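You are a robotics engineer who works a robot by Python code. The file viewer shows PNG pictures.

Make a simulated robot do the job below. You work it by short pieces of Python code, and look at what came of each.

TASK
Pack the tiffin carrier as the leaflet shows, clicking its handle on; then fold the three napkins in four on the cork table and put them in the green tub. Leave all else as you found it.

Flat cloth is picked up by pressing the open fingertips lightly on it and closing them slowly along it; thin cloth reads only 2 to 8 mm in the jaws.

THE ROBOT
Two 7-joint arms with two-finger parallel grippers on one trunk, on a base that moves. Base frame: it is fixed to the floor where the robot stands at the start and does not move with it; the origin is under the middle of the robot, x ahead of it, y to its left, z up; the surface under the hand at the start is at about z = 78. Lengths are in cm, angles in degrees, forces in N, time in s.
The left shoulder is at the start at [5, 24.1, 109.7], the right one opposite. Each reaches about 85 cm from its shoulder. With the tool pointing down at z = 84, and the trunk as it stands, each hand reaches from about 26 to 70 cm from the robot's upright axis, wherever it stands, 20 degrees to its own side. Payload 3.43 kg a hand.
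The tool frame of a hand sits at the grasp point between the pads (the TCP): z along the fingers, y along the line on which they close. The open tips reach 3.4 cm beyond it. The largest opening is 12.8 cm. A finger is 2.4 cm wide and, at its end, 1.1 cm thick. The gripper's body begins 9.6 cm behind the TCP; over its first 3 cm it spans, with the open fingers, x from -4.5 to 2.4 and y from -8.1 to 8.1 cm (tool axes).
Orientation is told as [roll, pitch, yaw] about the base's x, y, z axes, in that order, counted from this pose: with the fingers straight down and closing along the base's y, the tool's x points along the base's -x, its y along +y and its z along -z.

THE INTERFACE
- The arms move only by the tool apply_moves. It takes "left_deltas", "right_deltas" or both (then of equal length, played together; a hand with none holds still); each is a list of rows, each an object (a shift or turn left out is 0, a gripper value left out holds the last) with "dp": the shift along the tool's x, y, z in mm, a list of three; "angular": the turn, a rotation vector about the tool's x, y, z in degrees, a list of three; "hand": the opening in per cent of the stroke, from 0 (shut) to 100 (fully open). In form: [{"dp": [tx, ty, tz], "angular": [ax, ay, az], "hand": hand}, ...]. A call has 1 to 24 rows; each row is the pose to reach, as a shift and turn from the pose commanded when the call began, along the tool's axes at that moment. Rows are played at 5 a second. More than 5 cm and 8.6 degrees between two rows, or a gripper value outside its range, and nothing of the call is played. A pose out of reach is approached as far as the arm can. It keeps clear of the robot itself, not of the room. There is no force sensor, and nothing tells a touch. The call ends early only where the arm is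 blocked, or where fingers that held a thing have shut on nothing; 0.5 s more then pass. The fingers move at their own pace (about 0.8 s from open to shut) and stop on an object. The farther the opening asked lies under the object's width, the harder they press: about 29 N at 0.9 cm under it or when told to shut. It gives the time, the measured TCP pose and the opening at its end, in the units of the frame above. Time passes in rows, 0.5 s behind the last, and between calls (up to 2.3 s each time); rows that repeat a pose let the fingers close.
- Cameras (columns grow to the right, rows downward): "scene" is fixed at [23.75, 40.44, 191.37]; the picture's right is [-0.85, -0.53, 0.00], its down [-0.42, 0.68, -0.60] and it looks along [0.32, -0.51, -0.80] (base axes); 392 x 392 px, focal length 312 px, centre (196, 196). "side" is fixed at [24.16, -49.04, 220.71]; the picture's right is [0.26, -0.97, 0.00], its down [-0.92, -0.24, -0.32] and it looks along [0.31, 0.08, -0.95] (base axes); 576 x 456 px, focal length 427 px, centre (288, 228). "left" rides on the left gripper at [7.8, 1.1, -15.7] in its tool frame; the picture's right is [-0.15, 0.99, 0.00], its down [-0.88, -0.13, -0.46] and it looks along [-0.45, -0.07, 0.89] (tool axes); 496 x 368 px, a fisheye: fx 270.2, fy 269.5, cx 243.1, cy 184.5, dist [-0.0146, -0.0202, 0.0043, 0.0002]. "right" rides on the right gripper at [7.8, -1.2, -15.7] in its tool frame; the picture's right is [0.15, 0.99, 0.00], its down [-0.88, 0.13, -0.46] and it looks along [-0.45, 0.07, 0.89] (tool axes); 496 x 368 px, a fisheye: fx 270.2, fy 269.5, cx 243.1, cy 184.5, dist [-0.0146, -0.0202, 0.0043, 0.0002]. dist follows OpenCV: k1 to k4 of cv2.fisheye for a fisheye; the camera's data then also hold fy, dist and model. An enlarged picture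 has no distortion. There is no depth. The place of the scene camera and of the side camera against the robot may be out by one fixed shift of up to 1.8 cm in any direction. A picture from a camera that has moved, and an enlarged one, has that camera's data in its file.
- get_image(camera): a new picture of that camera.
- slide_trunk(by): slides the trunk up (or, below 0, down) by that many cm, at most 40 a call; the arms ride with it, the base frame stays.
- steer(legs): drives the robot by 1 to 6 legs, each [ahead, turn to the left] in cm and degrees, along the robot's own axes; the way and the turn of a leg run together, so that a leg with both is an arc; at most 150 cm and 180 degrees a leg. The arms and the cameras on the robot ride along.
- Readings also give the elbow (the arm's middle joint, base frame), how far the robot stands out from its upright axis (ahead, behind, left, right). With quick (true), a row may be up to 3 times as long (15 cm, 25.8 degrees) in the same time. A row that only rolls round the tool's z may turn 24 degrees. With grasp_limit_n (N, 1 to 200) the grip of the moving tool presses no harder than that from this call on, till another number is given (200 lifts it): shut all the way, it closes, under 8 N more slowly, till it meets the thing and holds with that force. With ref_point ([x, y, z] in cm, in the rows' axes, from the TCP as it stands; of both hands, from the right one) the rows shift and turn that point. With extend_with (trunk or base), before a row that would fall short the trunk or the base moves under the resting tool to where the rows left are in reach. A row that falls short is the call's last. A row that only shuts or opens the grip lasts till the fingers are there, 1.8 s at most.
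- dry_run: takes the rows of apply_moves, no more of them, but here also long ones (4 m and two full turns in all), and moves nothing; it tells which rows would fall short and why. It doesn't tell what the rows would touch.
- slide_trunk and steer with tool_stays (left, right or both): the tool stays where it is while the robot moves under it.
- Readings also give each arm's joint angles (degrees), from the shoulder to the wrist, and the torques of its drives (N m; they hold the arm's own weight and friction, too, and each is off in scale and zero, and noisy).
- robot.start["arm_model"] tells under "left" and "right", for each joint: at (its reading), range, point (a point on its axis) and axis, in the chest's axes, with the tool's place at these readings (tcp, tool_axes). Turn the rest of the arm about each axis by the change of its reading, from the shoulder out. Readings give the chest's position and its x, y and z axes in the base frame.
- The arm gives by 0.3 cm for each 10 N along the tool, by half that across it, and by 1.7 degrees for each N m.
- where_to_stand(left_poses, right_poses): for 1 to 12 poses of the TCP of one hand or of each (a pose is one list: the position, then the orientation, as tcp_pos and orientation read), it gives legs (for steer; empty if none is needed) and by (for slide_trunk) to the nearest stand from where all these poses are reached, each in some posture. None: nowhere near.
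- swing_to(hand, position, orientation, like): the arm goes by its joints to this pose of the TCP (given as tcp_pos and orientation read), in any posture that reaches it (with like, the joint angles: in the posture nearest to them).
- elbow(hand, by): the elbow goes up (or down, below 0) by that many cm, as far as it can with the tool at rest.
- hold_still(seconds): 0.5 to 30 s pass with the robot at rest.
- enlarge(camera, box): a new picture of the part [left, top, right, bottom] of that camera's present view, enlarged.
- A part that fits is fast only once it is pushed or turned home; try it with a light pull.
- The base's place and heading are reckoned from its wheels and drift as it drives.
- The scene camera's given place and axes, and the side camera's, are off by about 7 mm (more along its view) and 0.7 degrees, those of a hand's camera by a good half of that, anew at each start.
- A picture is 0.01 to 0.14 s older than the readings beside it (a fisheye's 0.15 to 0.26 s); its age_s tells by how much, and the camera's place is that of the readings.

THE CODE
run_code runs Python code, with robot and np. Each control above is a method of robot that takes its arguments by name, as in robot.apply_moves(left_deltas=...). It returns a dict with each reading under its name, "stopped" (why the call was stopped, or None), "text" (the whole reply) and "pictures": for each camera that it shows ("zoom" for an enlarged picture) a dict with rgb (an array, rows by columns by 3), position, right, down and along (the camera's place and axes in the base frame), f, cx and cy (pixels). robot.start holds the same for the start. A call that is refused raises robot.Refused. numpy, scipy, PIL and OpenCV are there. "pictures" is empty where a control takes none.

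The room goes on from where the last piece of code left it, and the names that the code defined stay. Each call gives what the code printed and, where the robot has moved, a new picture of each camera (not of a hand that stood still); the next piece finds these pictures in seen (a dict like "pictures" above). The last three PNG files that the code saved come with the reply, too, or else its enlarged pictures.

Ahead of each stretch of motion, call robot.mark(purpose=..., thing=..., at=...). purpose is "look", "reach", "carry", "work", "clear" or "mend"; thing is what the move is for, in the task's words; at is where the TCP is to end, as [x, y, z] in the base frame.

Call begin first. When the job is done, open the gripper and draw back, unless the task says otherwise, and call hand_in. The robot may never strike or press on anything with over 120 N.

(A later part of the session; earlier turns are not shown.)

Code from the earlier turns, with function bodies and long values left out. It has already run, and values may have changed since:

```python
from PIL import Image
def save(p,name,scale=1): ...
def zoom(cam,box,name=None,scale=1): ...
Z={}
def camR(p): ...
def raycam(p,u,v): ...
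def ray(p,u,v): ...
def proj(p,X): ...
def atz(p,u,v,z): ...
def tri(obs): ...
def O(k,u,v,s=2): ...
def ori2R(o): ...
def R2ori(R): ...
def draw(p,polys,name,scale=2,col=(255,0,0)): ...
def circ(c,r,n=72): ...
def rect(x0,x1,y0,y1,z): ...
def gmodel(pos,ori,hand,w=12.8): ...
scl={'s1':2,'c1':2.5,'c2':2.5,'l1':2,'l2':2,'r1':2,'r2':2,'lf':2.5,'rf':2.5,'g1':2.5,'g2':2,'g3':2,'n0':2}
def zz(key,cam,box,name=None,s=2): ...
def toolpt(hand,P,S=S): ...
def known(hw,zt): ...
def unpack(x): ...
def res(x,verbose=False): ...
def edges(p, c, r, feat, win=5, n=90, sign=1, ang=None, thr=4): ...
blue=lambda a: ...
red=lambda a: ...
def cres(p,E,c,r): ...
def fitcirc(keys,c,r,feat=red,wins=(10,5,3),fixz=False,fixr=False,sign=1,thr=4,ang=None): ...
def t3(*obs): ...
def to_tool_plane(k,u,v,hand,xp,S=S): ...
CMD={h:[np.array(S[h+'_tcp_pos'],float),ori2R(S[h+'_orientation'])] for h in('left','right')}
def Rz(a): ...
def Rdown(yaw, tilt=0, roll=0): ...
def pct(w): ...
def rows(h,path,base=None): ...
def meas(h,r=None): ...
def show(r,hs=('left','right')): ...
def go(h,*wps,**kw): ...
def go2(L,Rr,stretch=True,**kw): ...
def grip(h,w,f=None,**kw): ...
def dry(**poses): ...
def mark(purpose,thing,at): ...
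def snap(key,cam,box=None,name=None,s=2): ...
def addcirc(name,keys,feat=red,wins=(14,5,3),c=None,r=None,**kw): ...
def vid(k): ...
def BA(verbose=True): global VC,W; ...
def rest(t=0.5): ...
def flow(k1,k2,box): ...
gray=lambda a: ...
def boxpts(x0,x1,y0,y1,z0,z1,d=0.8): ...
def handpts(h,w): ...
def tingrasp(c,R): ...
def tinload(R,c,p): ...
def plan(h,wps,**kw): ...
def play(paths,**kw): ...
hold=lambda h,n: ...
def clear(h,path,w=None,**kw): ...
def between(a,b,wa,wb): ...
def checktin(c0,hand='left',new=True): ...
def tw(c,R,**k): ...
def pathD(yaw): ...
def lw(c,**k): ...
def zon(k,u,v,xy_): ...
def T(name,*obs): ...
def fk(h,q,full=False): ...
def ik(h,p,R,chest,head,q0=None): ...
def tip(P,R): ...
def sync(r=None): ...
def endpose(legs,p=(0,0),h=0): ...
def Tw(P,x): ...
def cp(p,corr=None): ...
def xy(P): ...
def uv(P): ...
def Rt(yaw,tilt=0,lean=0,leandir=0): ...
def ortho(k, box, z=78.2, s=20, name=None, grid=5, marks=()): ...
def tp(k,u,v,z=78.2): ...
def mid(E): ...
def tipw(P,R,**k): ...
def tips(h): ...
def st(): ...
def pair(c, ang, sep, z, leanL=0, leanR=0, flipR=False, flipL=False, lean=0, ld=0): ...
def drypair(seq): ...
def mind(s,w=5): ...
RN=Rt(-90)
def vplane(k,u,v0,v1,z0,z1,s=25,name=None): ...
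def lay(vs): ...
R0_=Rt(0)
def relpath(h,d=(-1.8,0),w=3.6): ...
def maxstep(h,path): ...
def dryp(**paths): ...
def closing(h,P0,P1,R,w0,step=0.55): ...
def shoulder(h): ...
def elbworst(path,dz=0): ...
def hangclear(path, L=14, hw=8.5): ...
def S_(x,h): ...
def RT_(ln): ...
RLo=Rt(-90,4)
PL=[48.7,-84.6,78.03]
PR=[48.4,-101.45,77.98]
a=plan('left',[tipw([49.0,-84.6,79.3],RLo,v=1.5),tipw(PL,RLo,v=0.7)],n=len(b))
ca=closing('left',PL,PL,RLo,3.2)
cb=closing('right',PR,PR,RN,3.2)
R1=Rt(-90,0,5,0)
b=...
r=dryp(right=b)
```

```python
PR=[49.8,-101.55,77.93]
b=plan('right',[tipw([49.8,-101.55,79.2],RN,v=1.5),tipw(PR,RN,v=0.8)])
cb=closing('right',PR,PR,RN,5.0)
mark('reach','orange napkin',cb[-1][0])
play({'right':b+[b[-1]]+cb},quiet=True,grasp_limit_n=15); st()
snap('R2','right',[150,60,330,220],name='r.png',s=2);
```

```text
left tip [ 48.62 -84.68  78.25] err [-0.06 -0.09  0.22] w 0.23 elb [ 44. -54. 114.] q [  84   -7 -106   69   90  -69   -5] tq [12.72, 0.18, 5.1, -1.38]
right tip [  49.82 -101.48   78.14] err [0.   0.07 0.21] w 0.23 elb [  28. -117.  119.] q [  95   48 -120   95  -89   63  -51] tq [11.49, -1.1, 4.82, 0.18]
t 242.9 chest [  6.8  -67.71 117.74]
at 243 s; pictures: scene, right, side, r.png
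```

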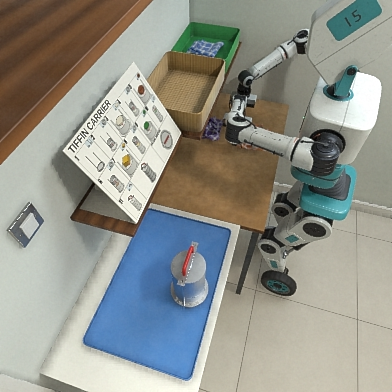

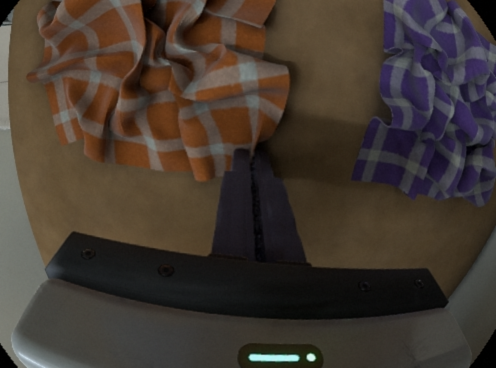

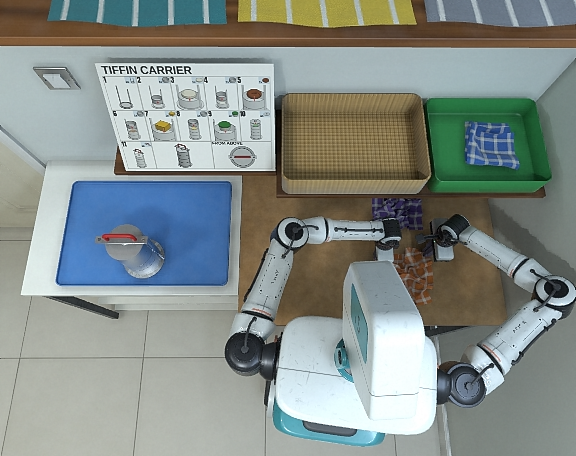

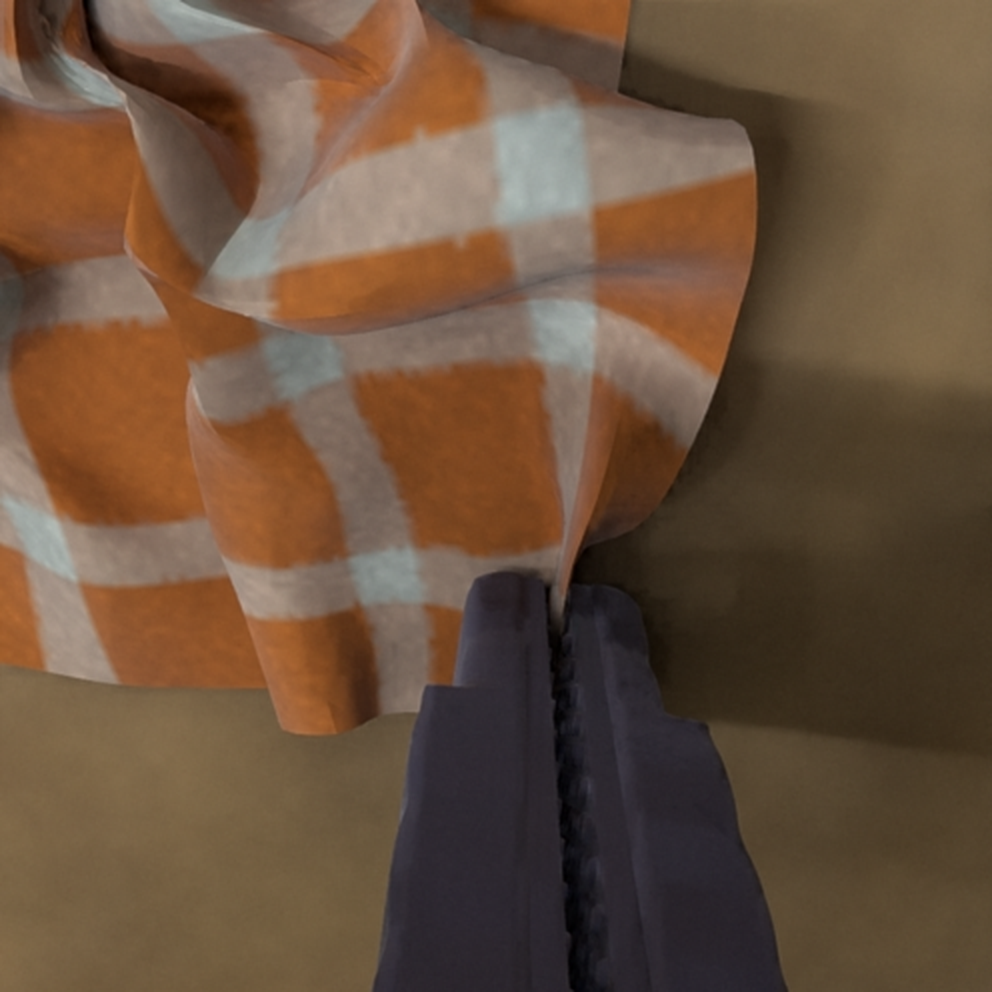

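```python
Lw=[tipw([48,-82,83],RLo,v=2.5),tipw([44,-71,96],RN,v=3.5),tipw([37,-60.5,107.5],RN,v=3.5)]
Rw=[tipw([48.8,-100,83],RN,v=2.5),tipw([44,-92.5,95],RN,v=3.5),tipw([37,-84,106],RN,v=3.5)]
a=plan('left',Lw,ease=(2,3));b=plan('right',Rw,n=len(a),ease=(2,3));a=plan('left',Lw,n=len(b),ease=(2,3))
clear('left',a);clear('right',b);between(a,b,0,0);elbworst(b)
print('sep',[round(np.linalg.norm(p[0]+3.4*p[1][:,2]-q[0]-3.4*q[1][:,2]),1) for p,q in zip(a,b)])
r=dryp(left=a,right=b)
for u0 in(35,33,31):
    seq=[(u0,104),(u0+8,96),(50.5,91),(44,86),(38,80)]
    print(u0); dry(left=[a[len(a)//2][:2],a[-1][:2]]+[(tipw([u,-59,z],RN)['p'],RN) for u,z in seq],right=[b[len(b)//2][:2],b[-1][:2]]+[(tipw([u,-85,z],RN)['p'],RN) for u,z in seq])
```

```text
left 15 {'shelf2': (3.1, 1), 'basket': (3.7, 2), 'tubF': (8.2, 0), 'tubL': (8.1, 0)}
right 15 {'shelf2': (2.1, 1), 'basket': (5.6, 6), 'tubF': (3.2, 2), 'tubL': (5.7, 5)}
hands [4. 4. 4. 5. 5. 6. 6. 6. 7. 7. 8. 8. 8. 9. 9.]
reach/elbow worst v [(44, -118), (43, -118), (42, -118), (41, -118), (39, -118), (38, -118), (37, -118), (36, -118), (35, -117), (34, -116), (34, -116), (33, -115), (33, -114), (33, -113), (33, -113)]
sep [np.float64(17.1), np.float64(17.5), np.float64(18.0), np.float64(18.6), np.float64(19.3), np.float64(19.9), np.float64(20.5), np.float64(21.1), np.float64(21.6), np.float64(22.1), np.float64(22.5), np.float64(22.9), np.float64(23.3), np.float64(23.5), np.float64(23.5)]
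every row is in reach
35
every row is in reach
33
every row is in reach
31
every row is in reach
at 243 s; pictures: scene, side
```

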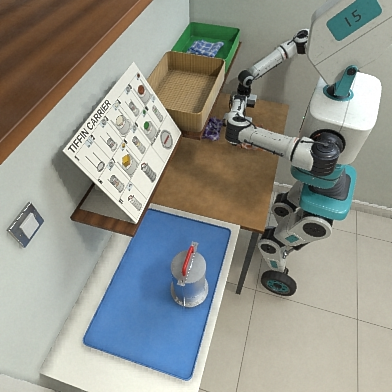

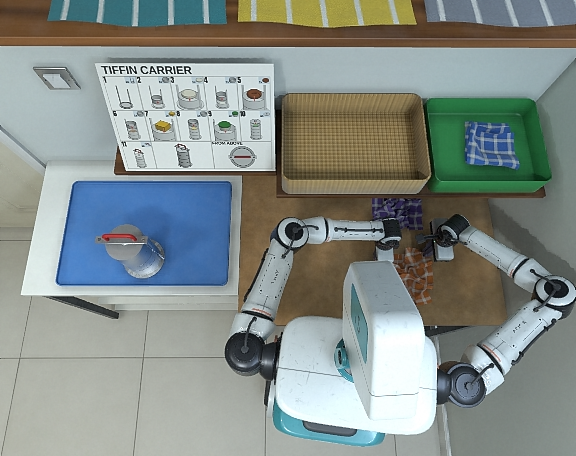

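```python
mark('work','orange napkin',b[-1][0]); play({'left':a,'right':b},quiet=True); rest(1.0); st()
snap('R','right',name='r.png',s=2); snap('sc','scene',[205,85,305,185],name='sc.png',s=2); snap('sd','side',[285,235,405,325],name='sd.png',s=2); snap('L','left');
```

```text
left tip [ 36.97 -60.51 107.48] err [-0.03 -0.02 -0.02] w 0.23 elb [ 40. -31. 130.] q [118  36 -82 124 122 -96   9] tq [9.54, -0.15, 5.62, -3.66]
right tip [ 36.97 -83.99 105.91] err [-0.02  0.   -0.09] w 0.23 elb [  27. -112.  133.] q [127  38 -99 122 -57  88 -17] tq [9.88, -1.43, 5.24, -3.4]
t 247.4 chest [  6.87 -67.74 117.66]
at 248 s; pictures: scene, right, left, side, r.png, sc.png, sd.png
```

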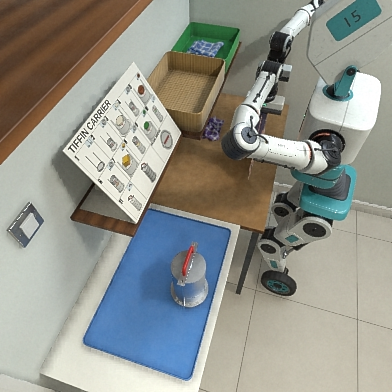

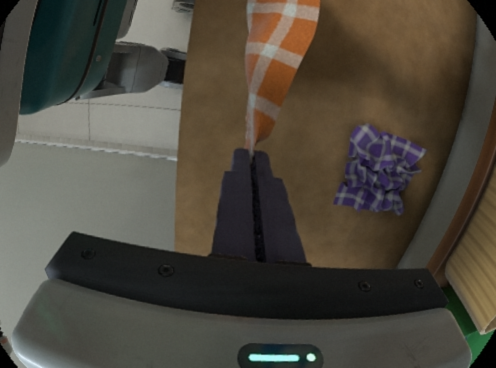

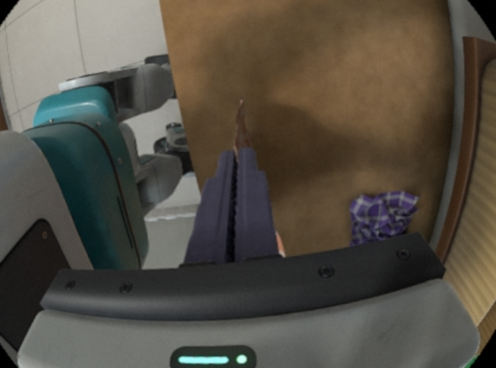

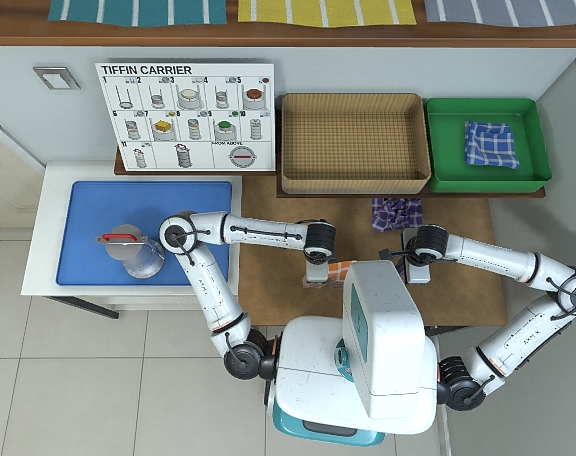

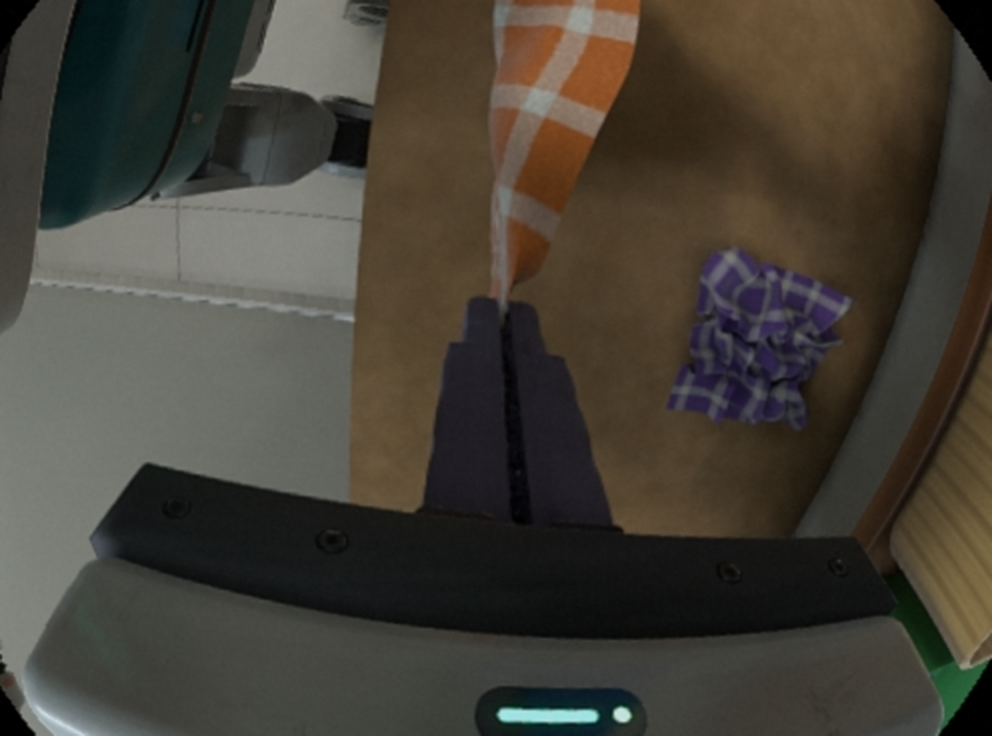

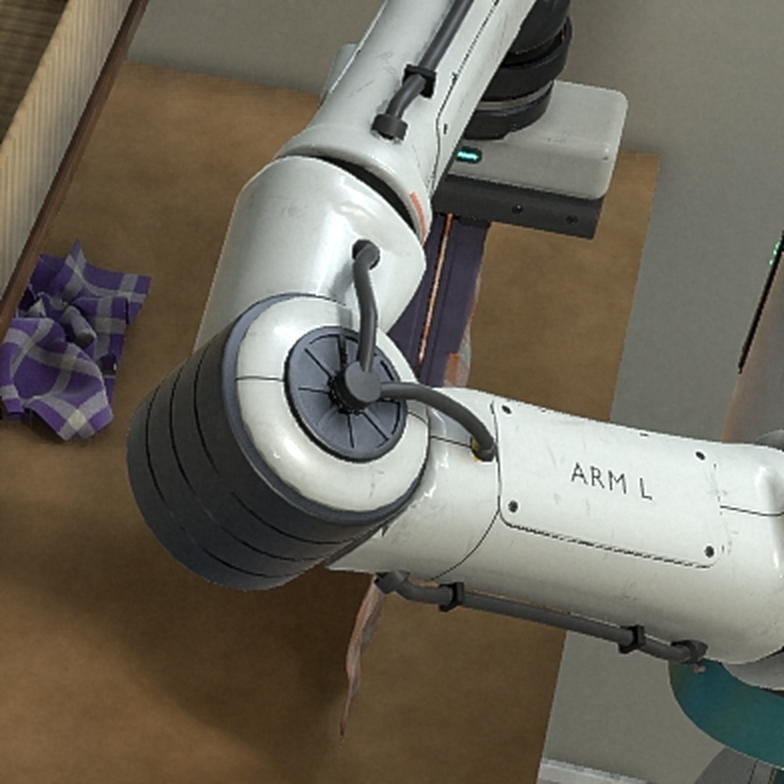

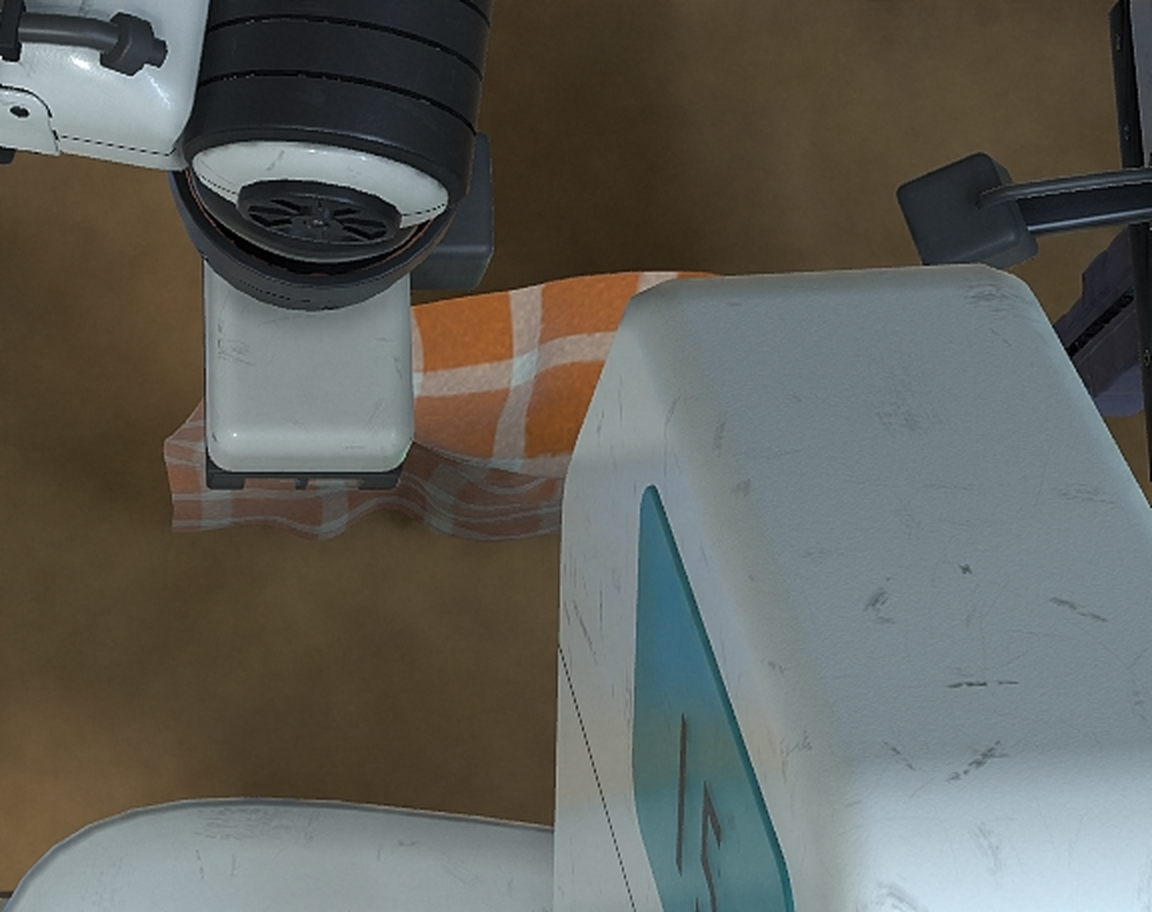

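```python
snap('L','left',[190,70,290,170],name='l.png',s=1); snap('R2','right',[180,0,360,180],name='r.png',s=2)
o=t3(('sd',172,530),('sc',343,740)); print(uv(o[0]),o[1])
for px in((540,285),(700,273),(414,307)): print(tp('sd',*px,106))
for px in((640,2),(632,62),(600,130),(555,235)): print(tp('R',*px,106))
```

```text
[ 36.89 -58.91  83.38] [0.07 0.07]
[ 39.4  -68.46 106.  ]
[ 39.75 -73.01 106.  ]
[ 38.75 -64.88 106.  ]
[ 39.71 -71.   106.  ]
[ 39.79 -73.34 106.  ]
[ 39.13 -76.03 106.  ]
[ 38.29 -80.04 106.  ]
at 248 s; pictures: l.png, r.png
```

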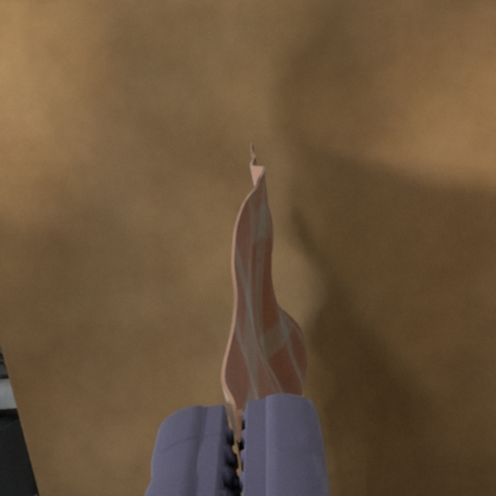

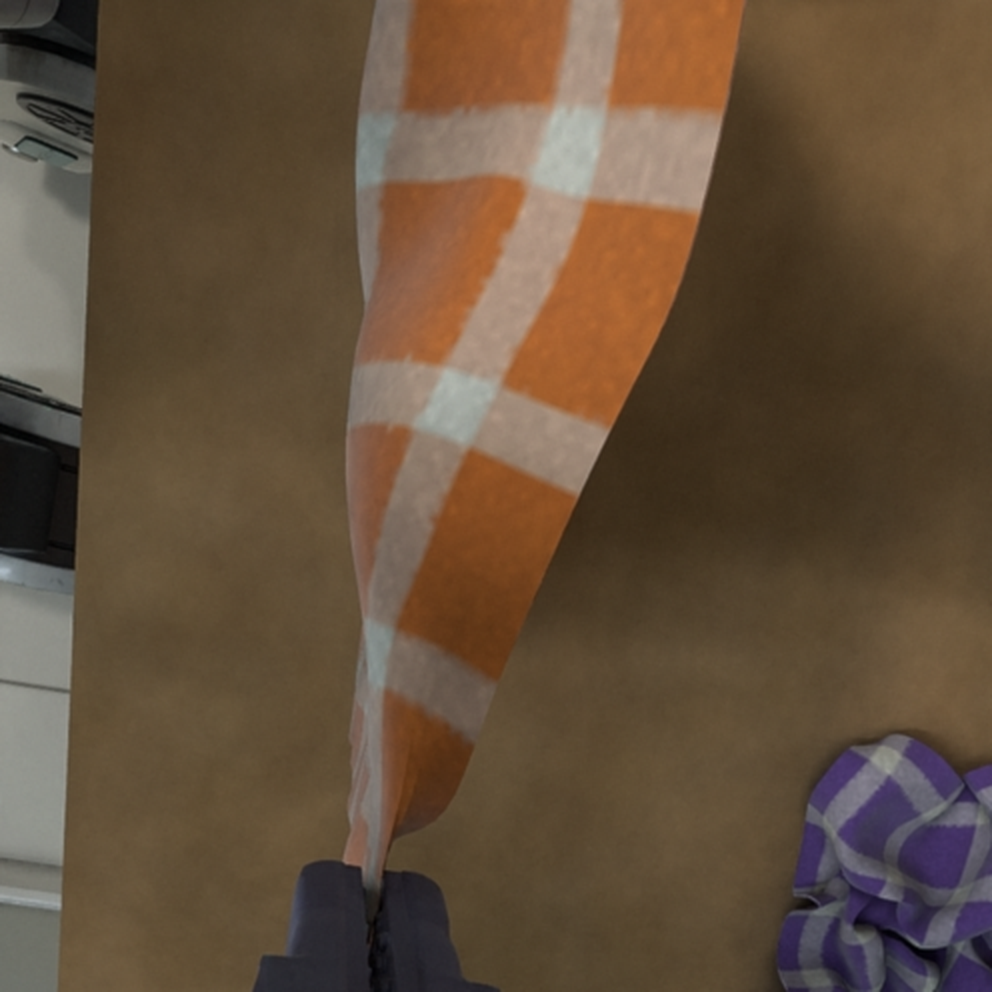

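```python
R5=Rt(-90,0,6,0)
def two(seq,vL=-60,vR=-84.8,dz=-1.8,du=0,**k):
    L=[tipw([u,vL,z],R,v=v) for u,z,R,v in seq]; Rr=[tipw([u+du,vR,z+dz],R,v=v) for u,z,R,v in seq]
    n=max(len(plan('left',L,**k)),len(plan('right',Rr,**k))); return plan('left',L,n=n,**k),plan('right',Rr,n=n,**k)
a,b=two([(32.3,104.3,RN,1.6),(34.0,102.0,RN,1.6),(38.5,98.5,RN,2.2),(51.3,88.7,R5,2.4)])
clear('left',a);clear('right',b);elbworst(b);r=dryp(left=a,right=b)
if 'every' in r['text']:
    mark('work','orange napkin',b[-1][0]); play({'left':a,'right':b},quiet=True); rest(); st()
    snap('R','right',name='r.png',s=2); snap('L','left'); snap('sd','side',[285,215,425,325],s=2)
    ortho('sd',(28,56,-90,-54),s=24,name='o.png'); ortho('R',(28,56,-90,-54),s=24,name='o2.png')
```

```text
left 17 {'shelf1': (11.2, 16), 'shelf2': (1.4, 16), 'basket': (2.8, 16)}
right 17 {'shelf2': (2.7, 15), 'basket': (3.2, 16), 'tubF': (6.1, 16), 'tubL': (6.0, 16)}
reach/elbow worst v [(33, -113), (31, -114), (30, -114), (28, -115), (28, -115), (28, -115), (29, -115), (30, -114), (31, -114), (32, -114), (34, -114), (35, -113), (36, -113), (38, -112), (39, -112), (40, -111), (41, -111)]
every row is in reach
left tip [ 51.29 -59.98  88.71] err [0.   0.02 0.01] w 0.23 elb [ 43. -31. 121.] q [  98   37 -103  113   87  -79   -7] tq [12.43, 0.68, 6.95, -1.36]
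right tip [ 51.28 -84.77  86.88] err [-0.02  0.01 -0.02] w 0.23 elb [  34. -109.  124.] q [ 105   29 -116  104  -87   67  -25] tq [13.6, -0.13, 6.21, -1.14]
t 252.4 chest [  6.86 -67.75 117.66]
at 253 s; pictures: scene, right, left, side, r.png, o.png, o2.png
```

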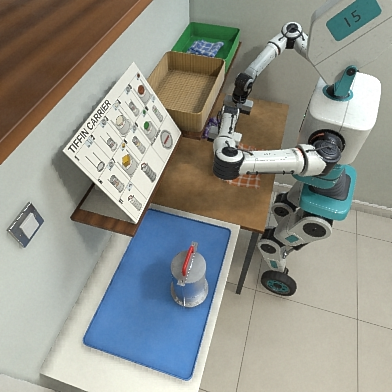

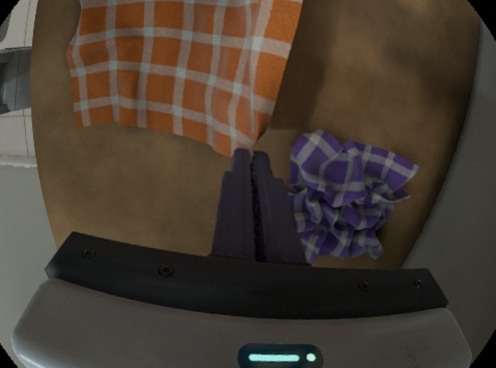

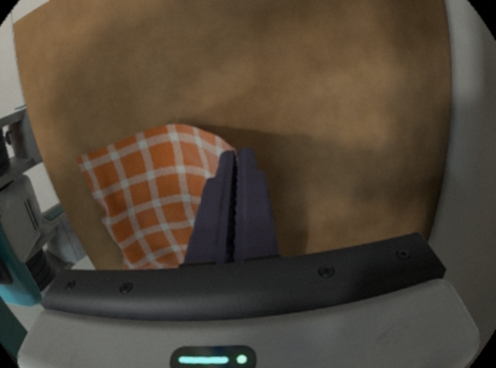

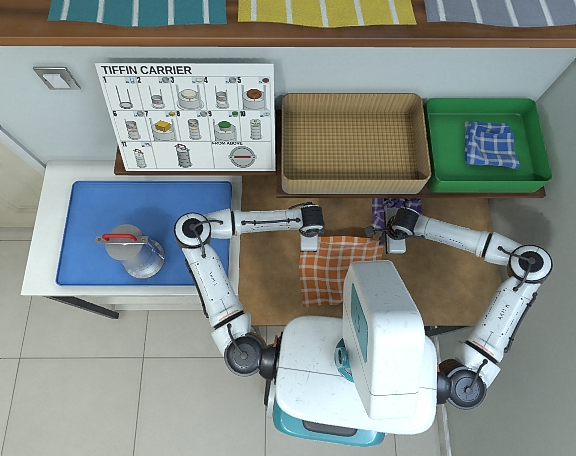

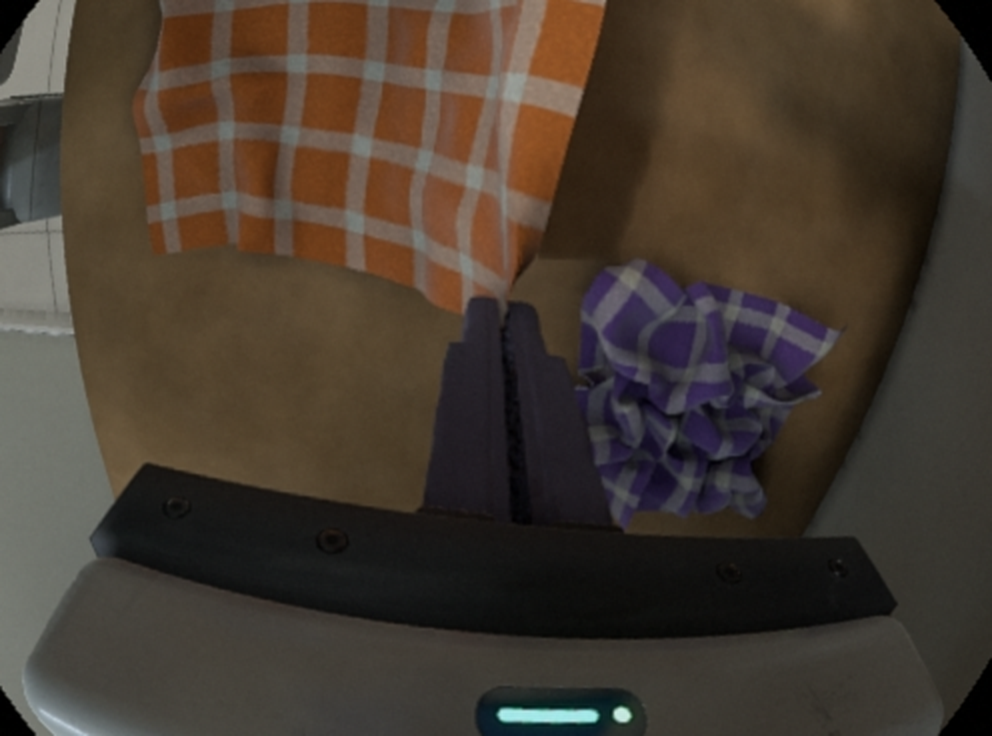

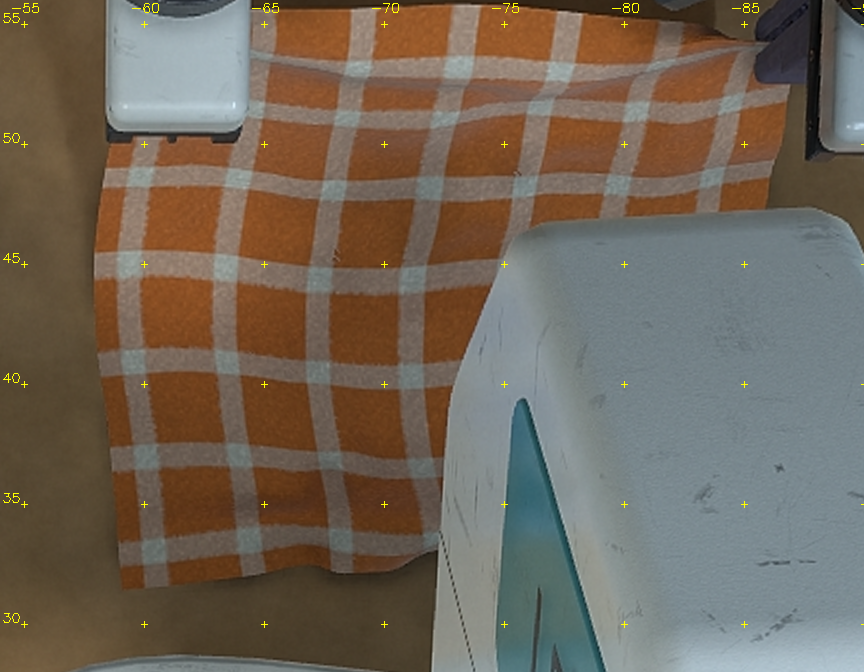

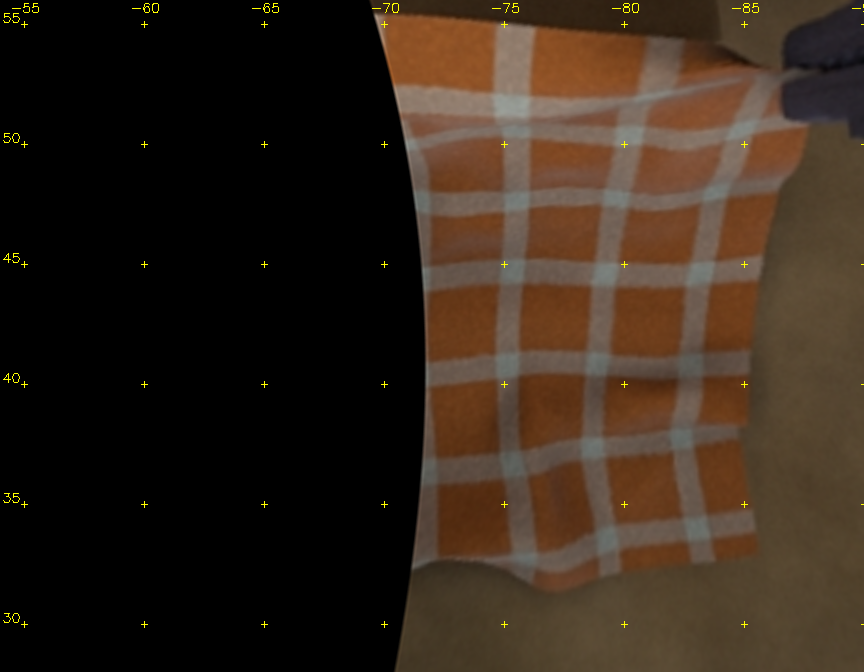

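```python
for ln in(0,6,10,14,18,22):
    R=Rt(-90,0,ln,0)
    r=robot.dry_run(left_deltas=rows('left',[(tipw([44,-60,86],R)['p'],R,0),(tipw([35.2,-60.1,80],R)['p'],R,0),(tipw([33.4,-60.1,80.3],R)['p'],R,0)]),right_deltas=rows('right',[(tipw([45,-84.7,85],R)['p'],R,0),(tipw([38.4,-84.6,80],R)['p'],R,0),(tipw([36.4,-84.6,80.3],R)['p'],R,0)])); print(ln,r['text'][:330])
```

```text
0 every row is in reach
6 every row is in reach
10 every row is in reach
14 every row is in reach
18 left hand would fall short: row 3 (row 3: joint 4 at its end (1 is at the shoulder); short by 1.0 cm and 0.0 degrees; no clear posture reaches the last pose from here; it does with the base -10.0 cm ahead and 0.0 to the left; it does with the tool turned by [-4.0, 15.0, 0.0] degrees about the base axes; with extend_with the robo
22 left hand would fall short: row 3 (row 3: joint 4 at its end (1 is at the shoulder); short by 1.9 cm and 0.0 degrees; no clear posture reaches the last pose from here; it does with the base -10.0 cm ahead and 0.0 to the left; it does with the tool turned by [-4.0, 15.0, 0.0] degrees about the base axes; with extend_with the robo
at 254 s; pictures: scene, side
```

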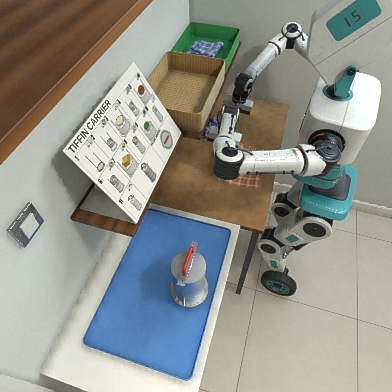

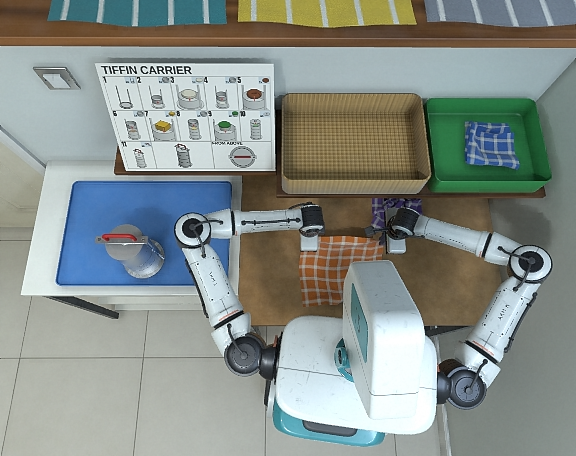

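```python
RL13=Rt(-90,0,13,0);RR13=Rt(-90,0,16,0)
Lw=[tipw([43.5,-60,87.2],Rt(-90,0,9,0),v=2.4),tipw([38.5,-60,83.8],RL13,v=2),tipw([35.2,-60.1,80.0],RL13,v=1.8)]
Rw=[tipw([45.3,-84.7,85.8],Rt(-90,0,10,0),v=2.4),tipw([41.2,-84.65,83.2],RR13,v=2),tipw([38.3,-84.6,80.0],RR13,v=1.8)]
a=plan('left',Lw);b=plan('right',Rw,n=len(a));clear('left',a);clear('right',b);elbworst(b);r=dryp(left=a,right=b)
if 'every' in r['text']:
    mark('work','orange napkin',b[-1][0]); play({'left':a,'right':b},quiet=True); rest(); st()
    snap('R','right',name='r.png',s=2); snap('L','left',name='l.png'); snap('sd','side',[285,215,425,325],s=2)
    ortho('sd',(28,56,-90,-54),s=24,name='o.png')
```

```text
left 11 {'shelf2': (2.7, 0), 'basket': (3.8, 0)}
right 11 {'shelf2': (3.5, 0), 'basket': (4.4, 0), 'tubF': (7.1, 0), 'tubL': (7.0, 0)}
reach/elbow worst v [(40, -112), (37, -112), (35, -113), (33, -114), (31, -114), (29, -115), (28, -115), (27, -115), (27, -115), (26, -115), (26, -115)]
every row is in reach
left tip [ 35.2  -60.08  79.96] err [ 0.01  0.02 -0.03] w 0.23 elb [ 44. -35. 114.] q [  84   28 -116  141   54  -84   37] tq [9.75, 1.11, 4.77, 1.4]
right tip [ 38.29 -84.52  79.96] err [-0.02  0.06 -0.04] w 0.23 elb [  33. -111.  120.] q [  97   33 -127  136 -128   67   16] tq [10.71, -0.21, 4.25, 1.25]
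t 256.9 chest [  6.87 -67.74 117.74]
at 257 s; pictures: scene, right, left, side, r.png, l.png, o.png
```

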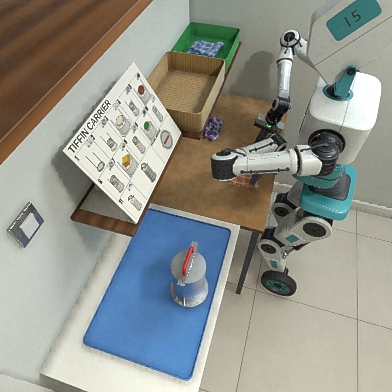

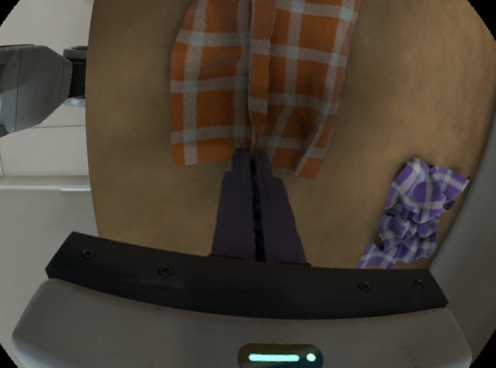

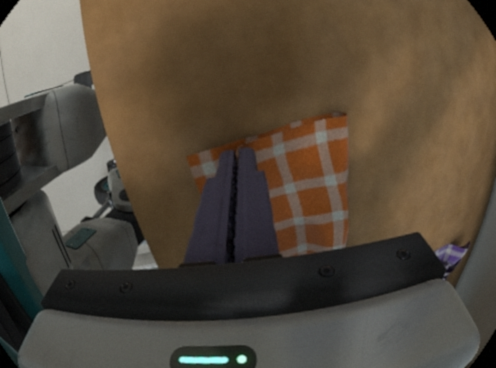

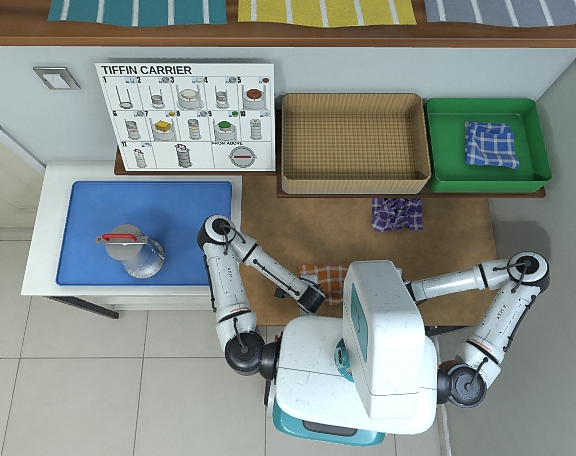

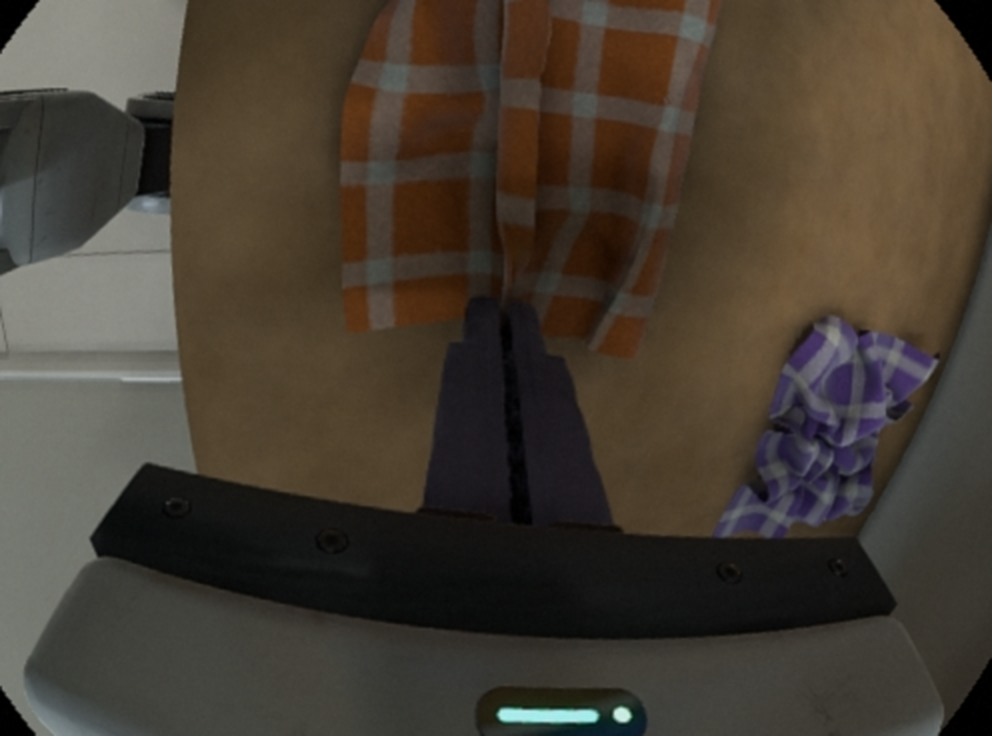

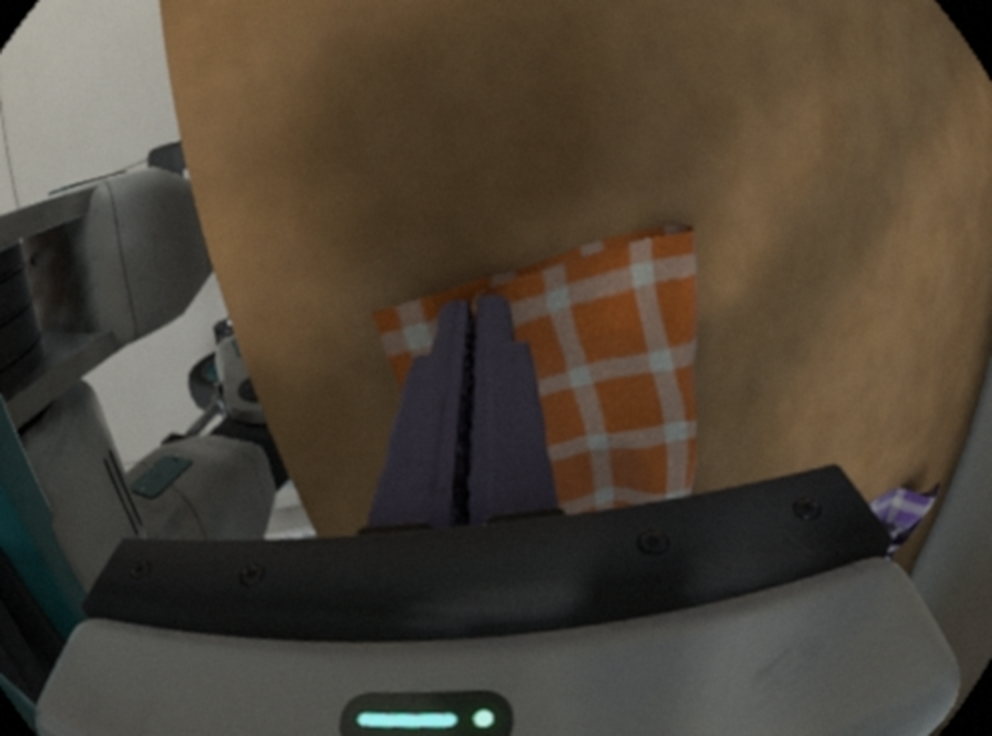

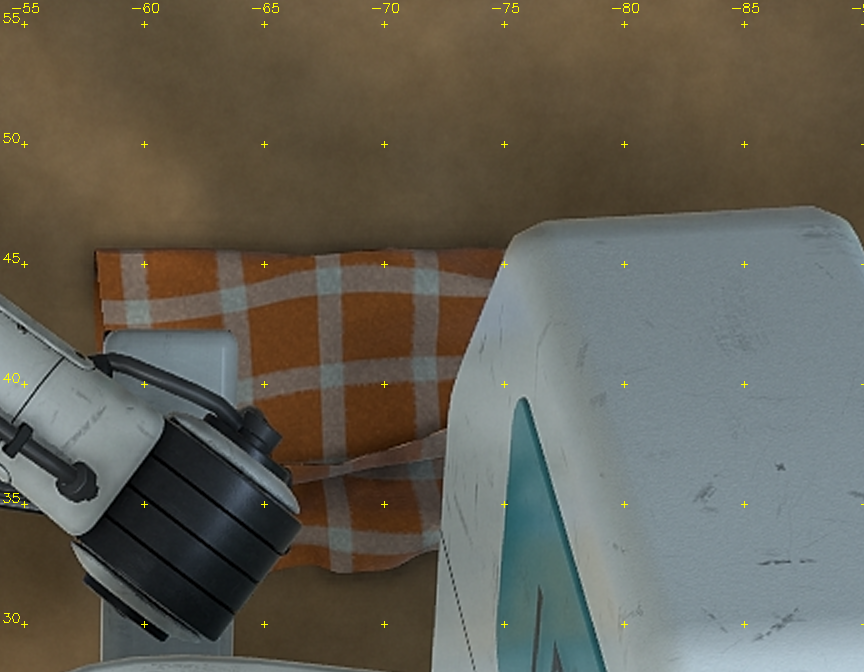

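```python
a0=[(tipw([35.2-1.7*f,-60.1,80+0.3*f],Rt(-90,0,13-3*f,0))['p'],Rt(-90,0,13-3*f,0),pct(3.8)) for f in(0.3,0.7,1.0)]
b0=[(tipw([38.3-2.4*f,-84.6,80+0.3*f],Rt(-90,0,16-4*f,0))['p'],Rt(-90,0,16-4*f,0),pct(5.0)) for f in(0.3,0.7,1.0)]
Lw=[tipw([33.0,-59.8,84],Rt(-90,0,5,0),v=2.5),tipw([42,-42,88],RN)]
Rw=[tipw([35,-84.6,84.5],Rt(-86,0,6,0),v=2.5),tipw([37.5,-84.3,85],Rt(-45,0,2,0)),tipw([39.3,-83.8,82.5],R0_,v=3)]
a=a0+plan('left',Lw,start=a0[-1],ease=(0.3,2)); b=b0+plan('right',Rw,start=b0[-1],ease=(0.3,2))
maxstep('left',a);maxstep('right',b);between(a,b,5,5);elbworst(b);r=dryp(left=a,right=b)
if 'every' in r['text']:
    mark('clear','orange napkin',b[-1][0]); play({'left':a,'right':b},quiet=True,grasp_limit_n=30); rest(); st()
    snap('R','right',name='r.png',s=2); snap('sd','side',[285,215,425,325],s=2)
    ortho('sd',(26,52,-92,-54),s=24,name='o.png'); ortho('R',(26,52,-92,-54),s=24,name='o2.png')
```

```text
left max step cm/deg/offaxis [4.  2.5 2.5]
right max step cm/deg/offaxis [2.1 7.8 2.9]
hands [ 9.  9.  9.  9. 10. 14. 18. 23. 27. 30. 31. 31. 31. 31. 31. 31. 31.]
reach/elbow worst v [(26, -115), (26, -115), (25, -115), (25, -115), (26, -115), (26, -115), (27, -115), (28, -115), (29, -115), (29, -114), (30, -114), (31, -114), (31, -114), (32, -114), (32, -113), (33, -113), (33, -113)]
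left hand would fall short: row 6, 7 (row 6: joint 4 at its end (1 is at the shoulder); short by 2.4 cm and 1.0 degrees; another posture of the arm reaches the last pose; with extend_with the robot looks for a place from which the rows are in reach)
at 257 s; pictures: scene, side
```

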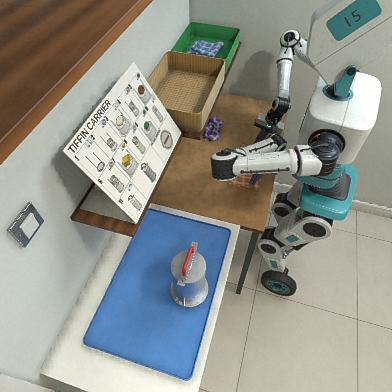

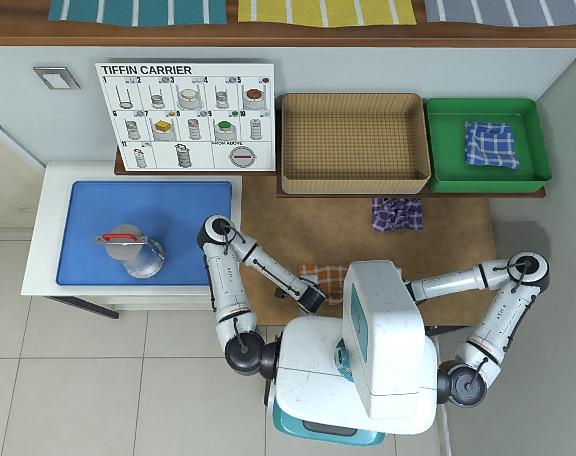

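```python
Lw=[tipw([33.3,-60.1,84],Rt(-90,0,3,0),v=2.5),tipw([39,-55,86.5],Rt(-90,0,2,180)),tipw([43,-42,88],RN)]
a=a0+plan('left',Lw,start=a0[-1],ease=(0.3,2))
maxstep('left',a);r=dryp(left=a,right=b)
if 'every' in r['text']:
    mark('clear','orange napkin',b[-1][0]); play({'left':a,'right':b},quiet=True,grasp_limit_n=30); rest(); st()
    snap('R','right',name='r.png',s=2); snap('sd','side',[285,215,425,325],s=2)
    ortho('sd',(26,52,-92,-54),s=24,name='o.png'); ortho('R',(26,52,-92,-54),s=24,name='o2.png')
```

```text
left max step cm/deg/offaxis [4.2 3.7 3.7]
every row is in reach
left tip [ 43.02 -42.02  88.  ] err [ 0.01 -0.01  0.  ] w 3.8 elb [ 28. -16. 119.] q [ 100   76 -107  132   87  -83  -27] tq [7.2, -0.51, 6.13, -0.71]
right tip [ 39.36 -83.77  82.5 ] err [0.04 0.04 0.  ] w 5.02 elb [  34. -109.  124.] q [ 106   29 -124  122  -92   61  -98] tq [12.08, 0.19, 4.81, 0.33]
t 261.2 chest [  6.86 -67.75 117.81]
at 261 s; pictures: scene, right, left, side, r.png, o.png, o2.png
```

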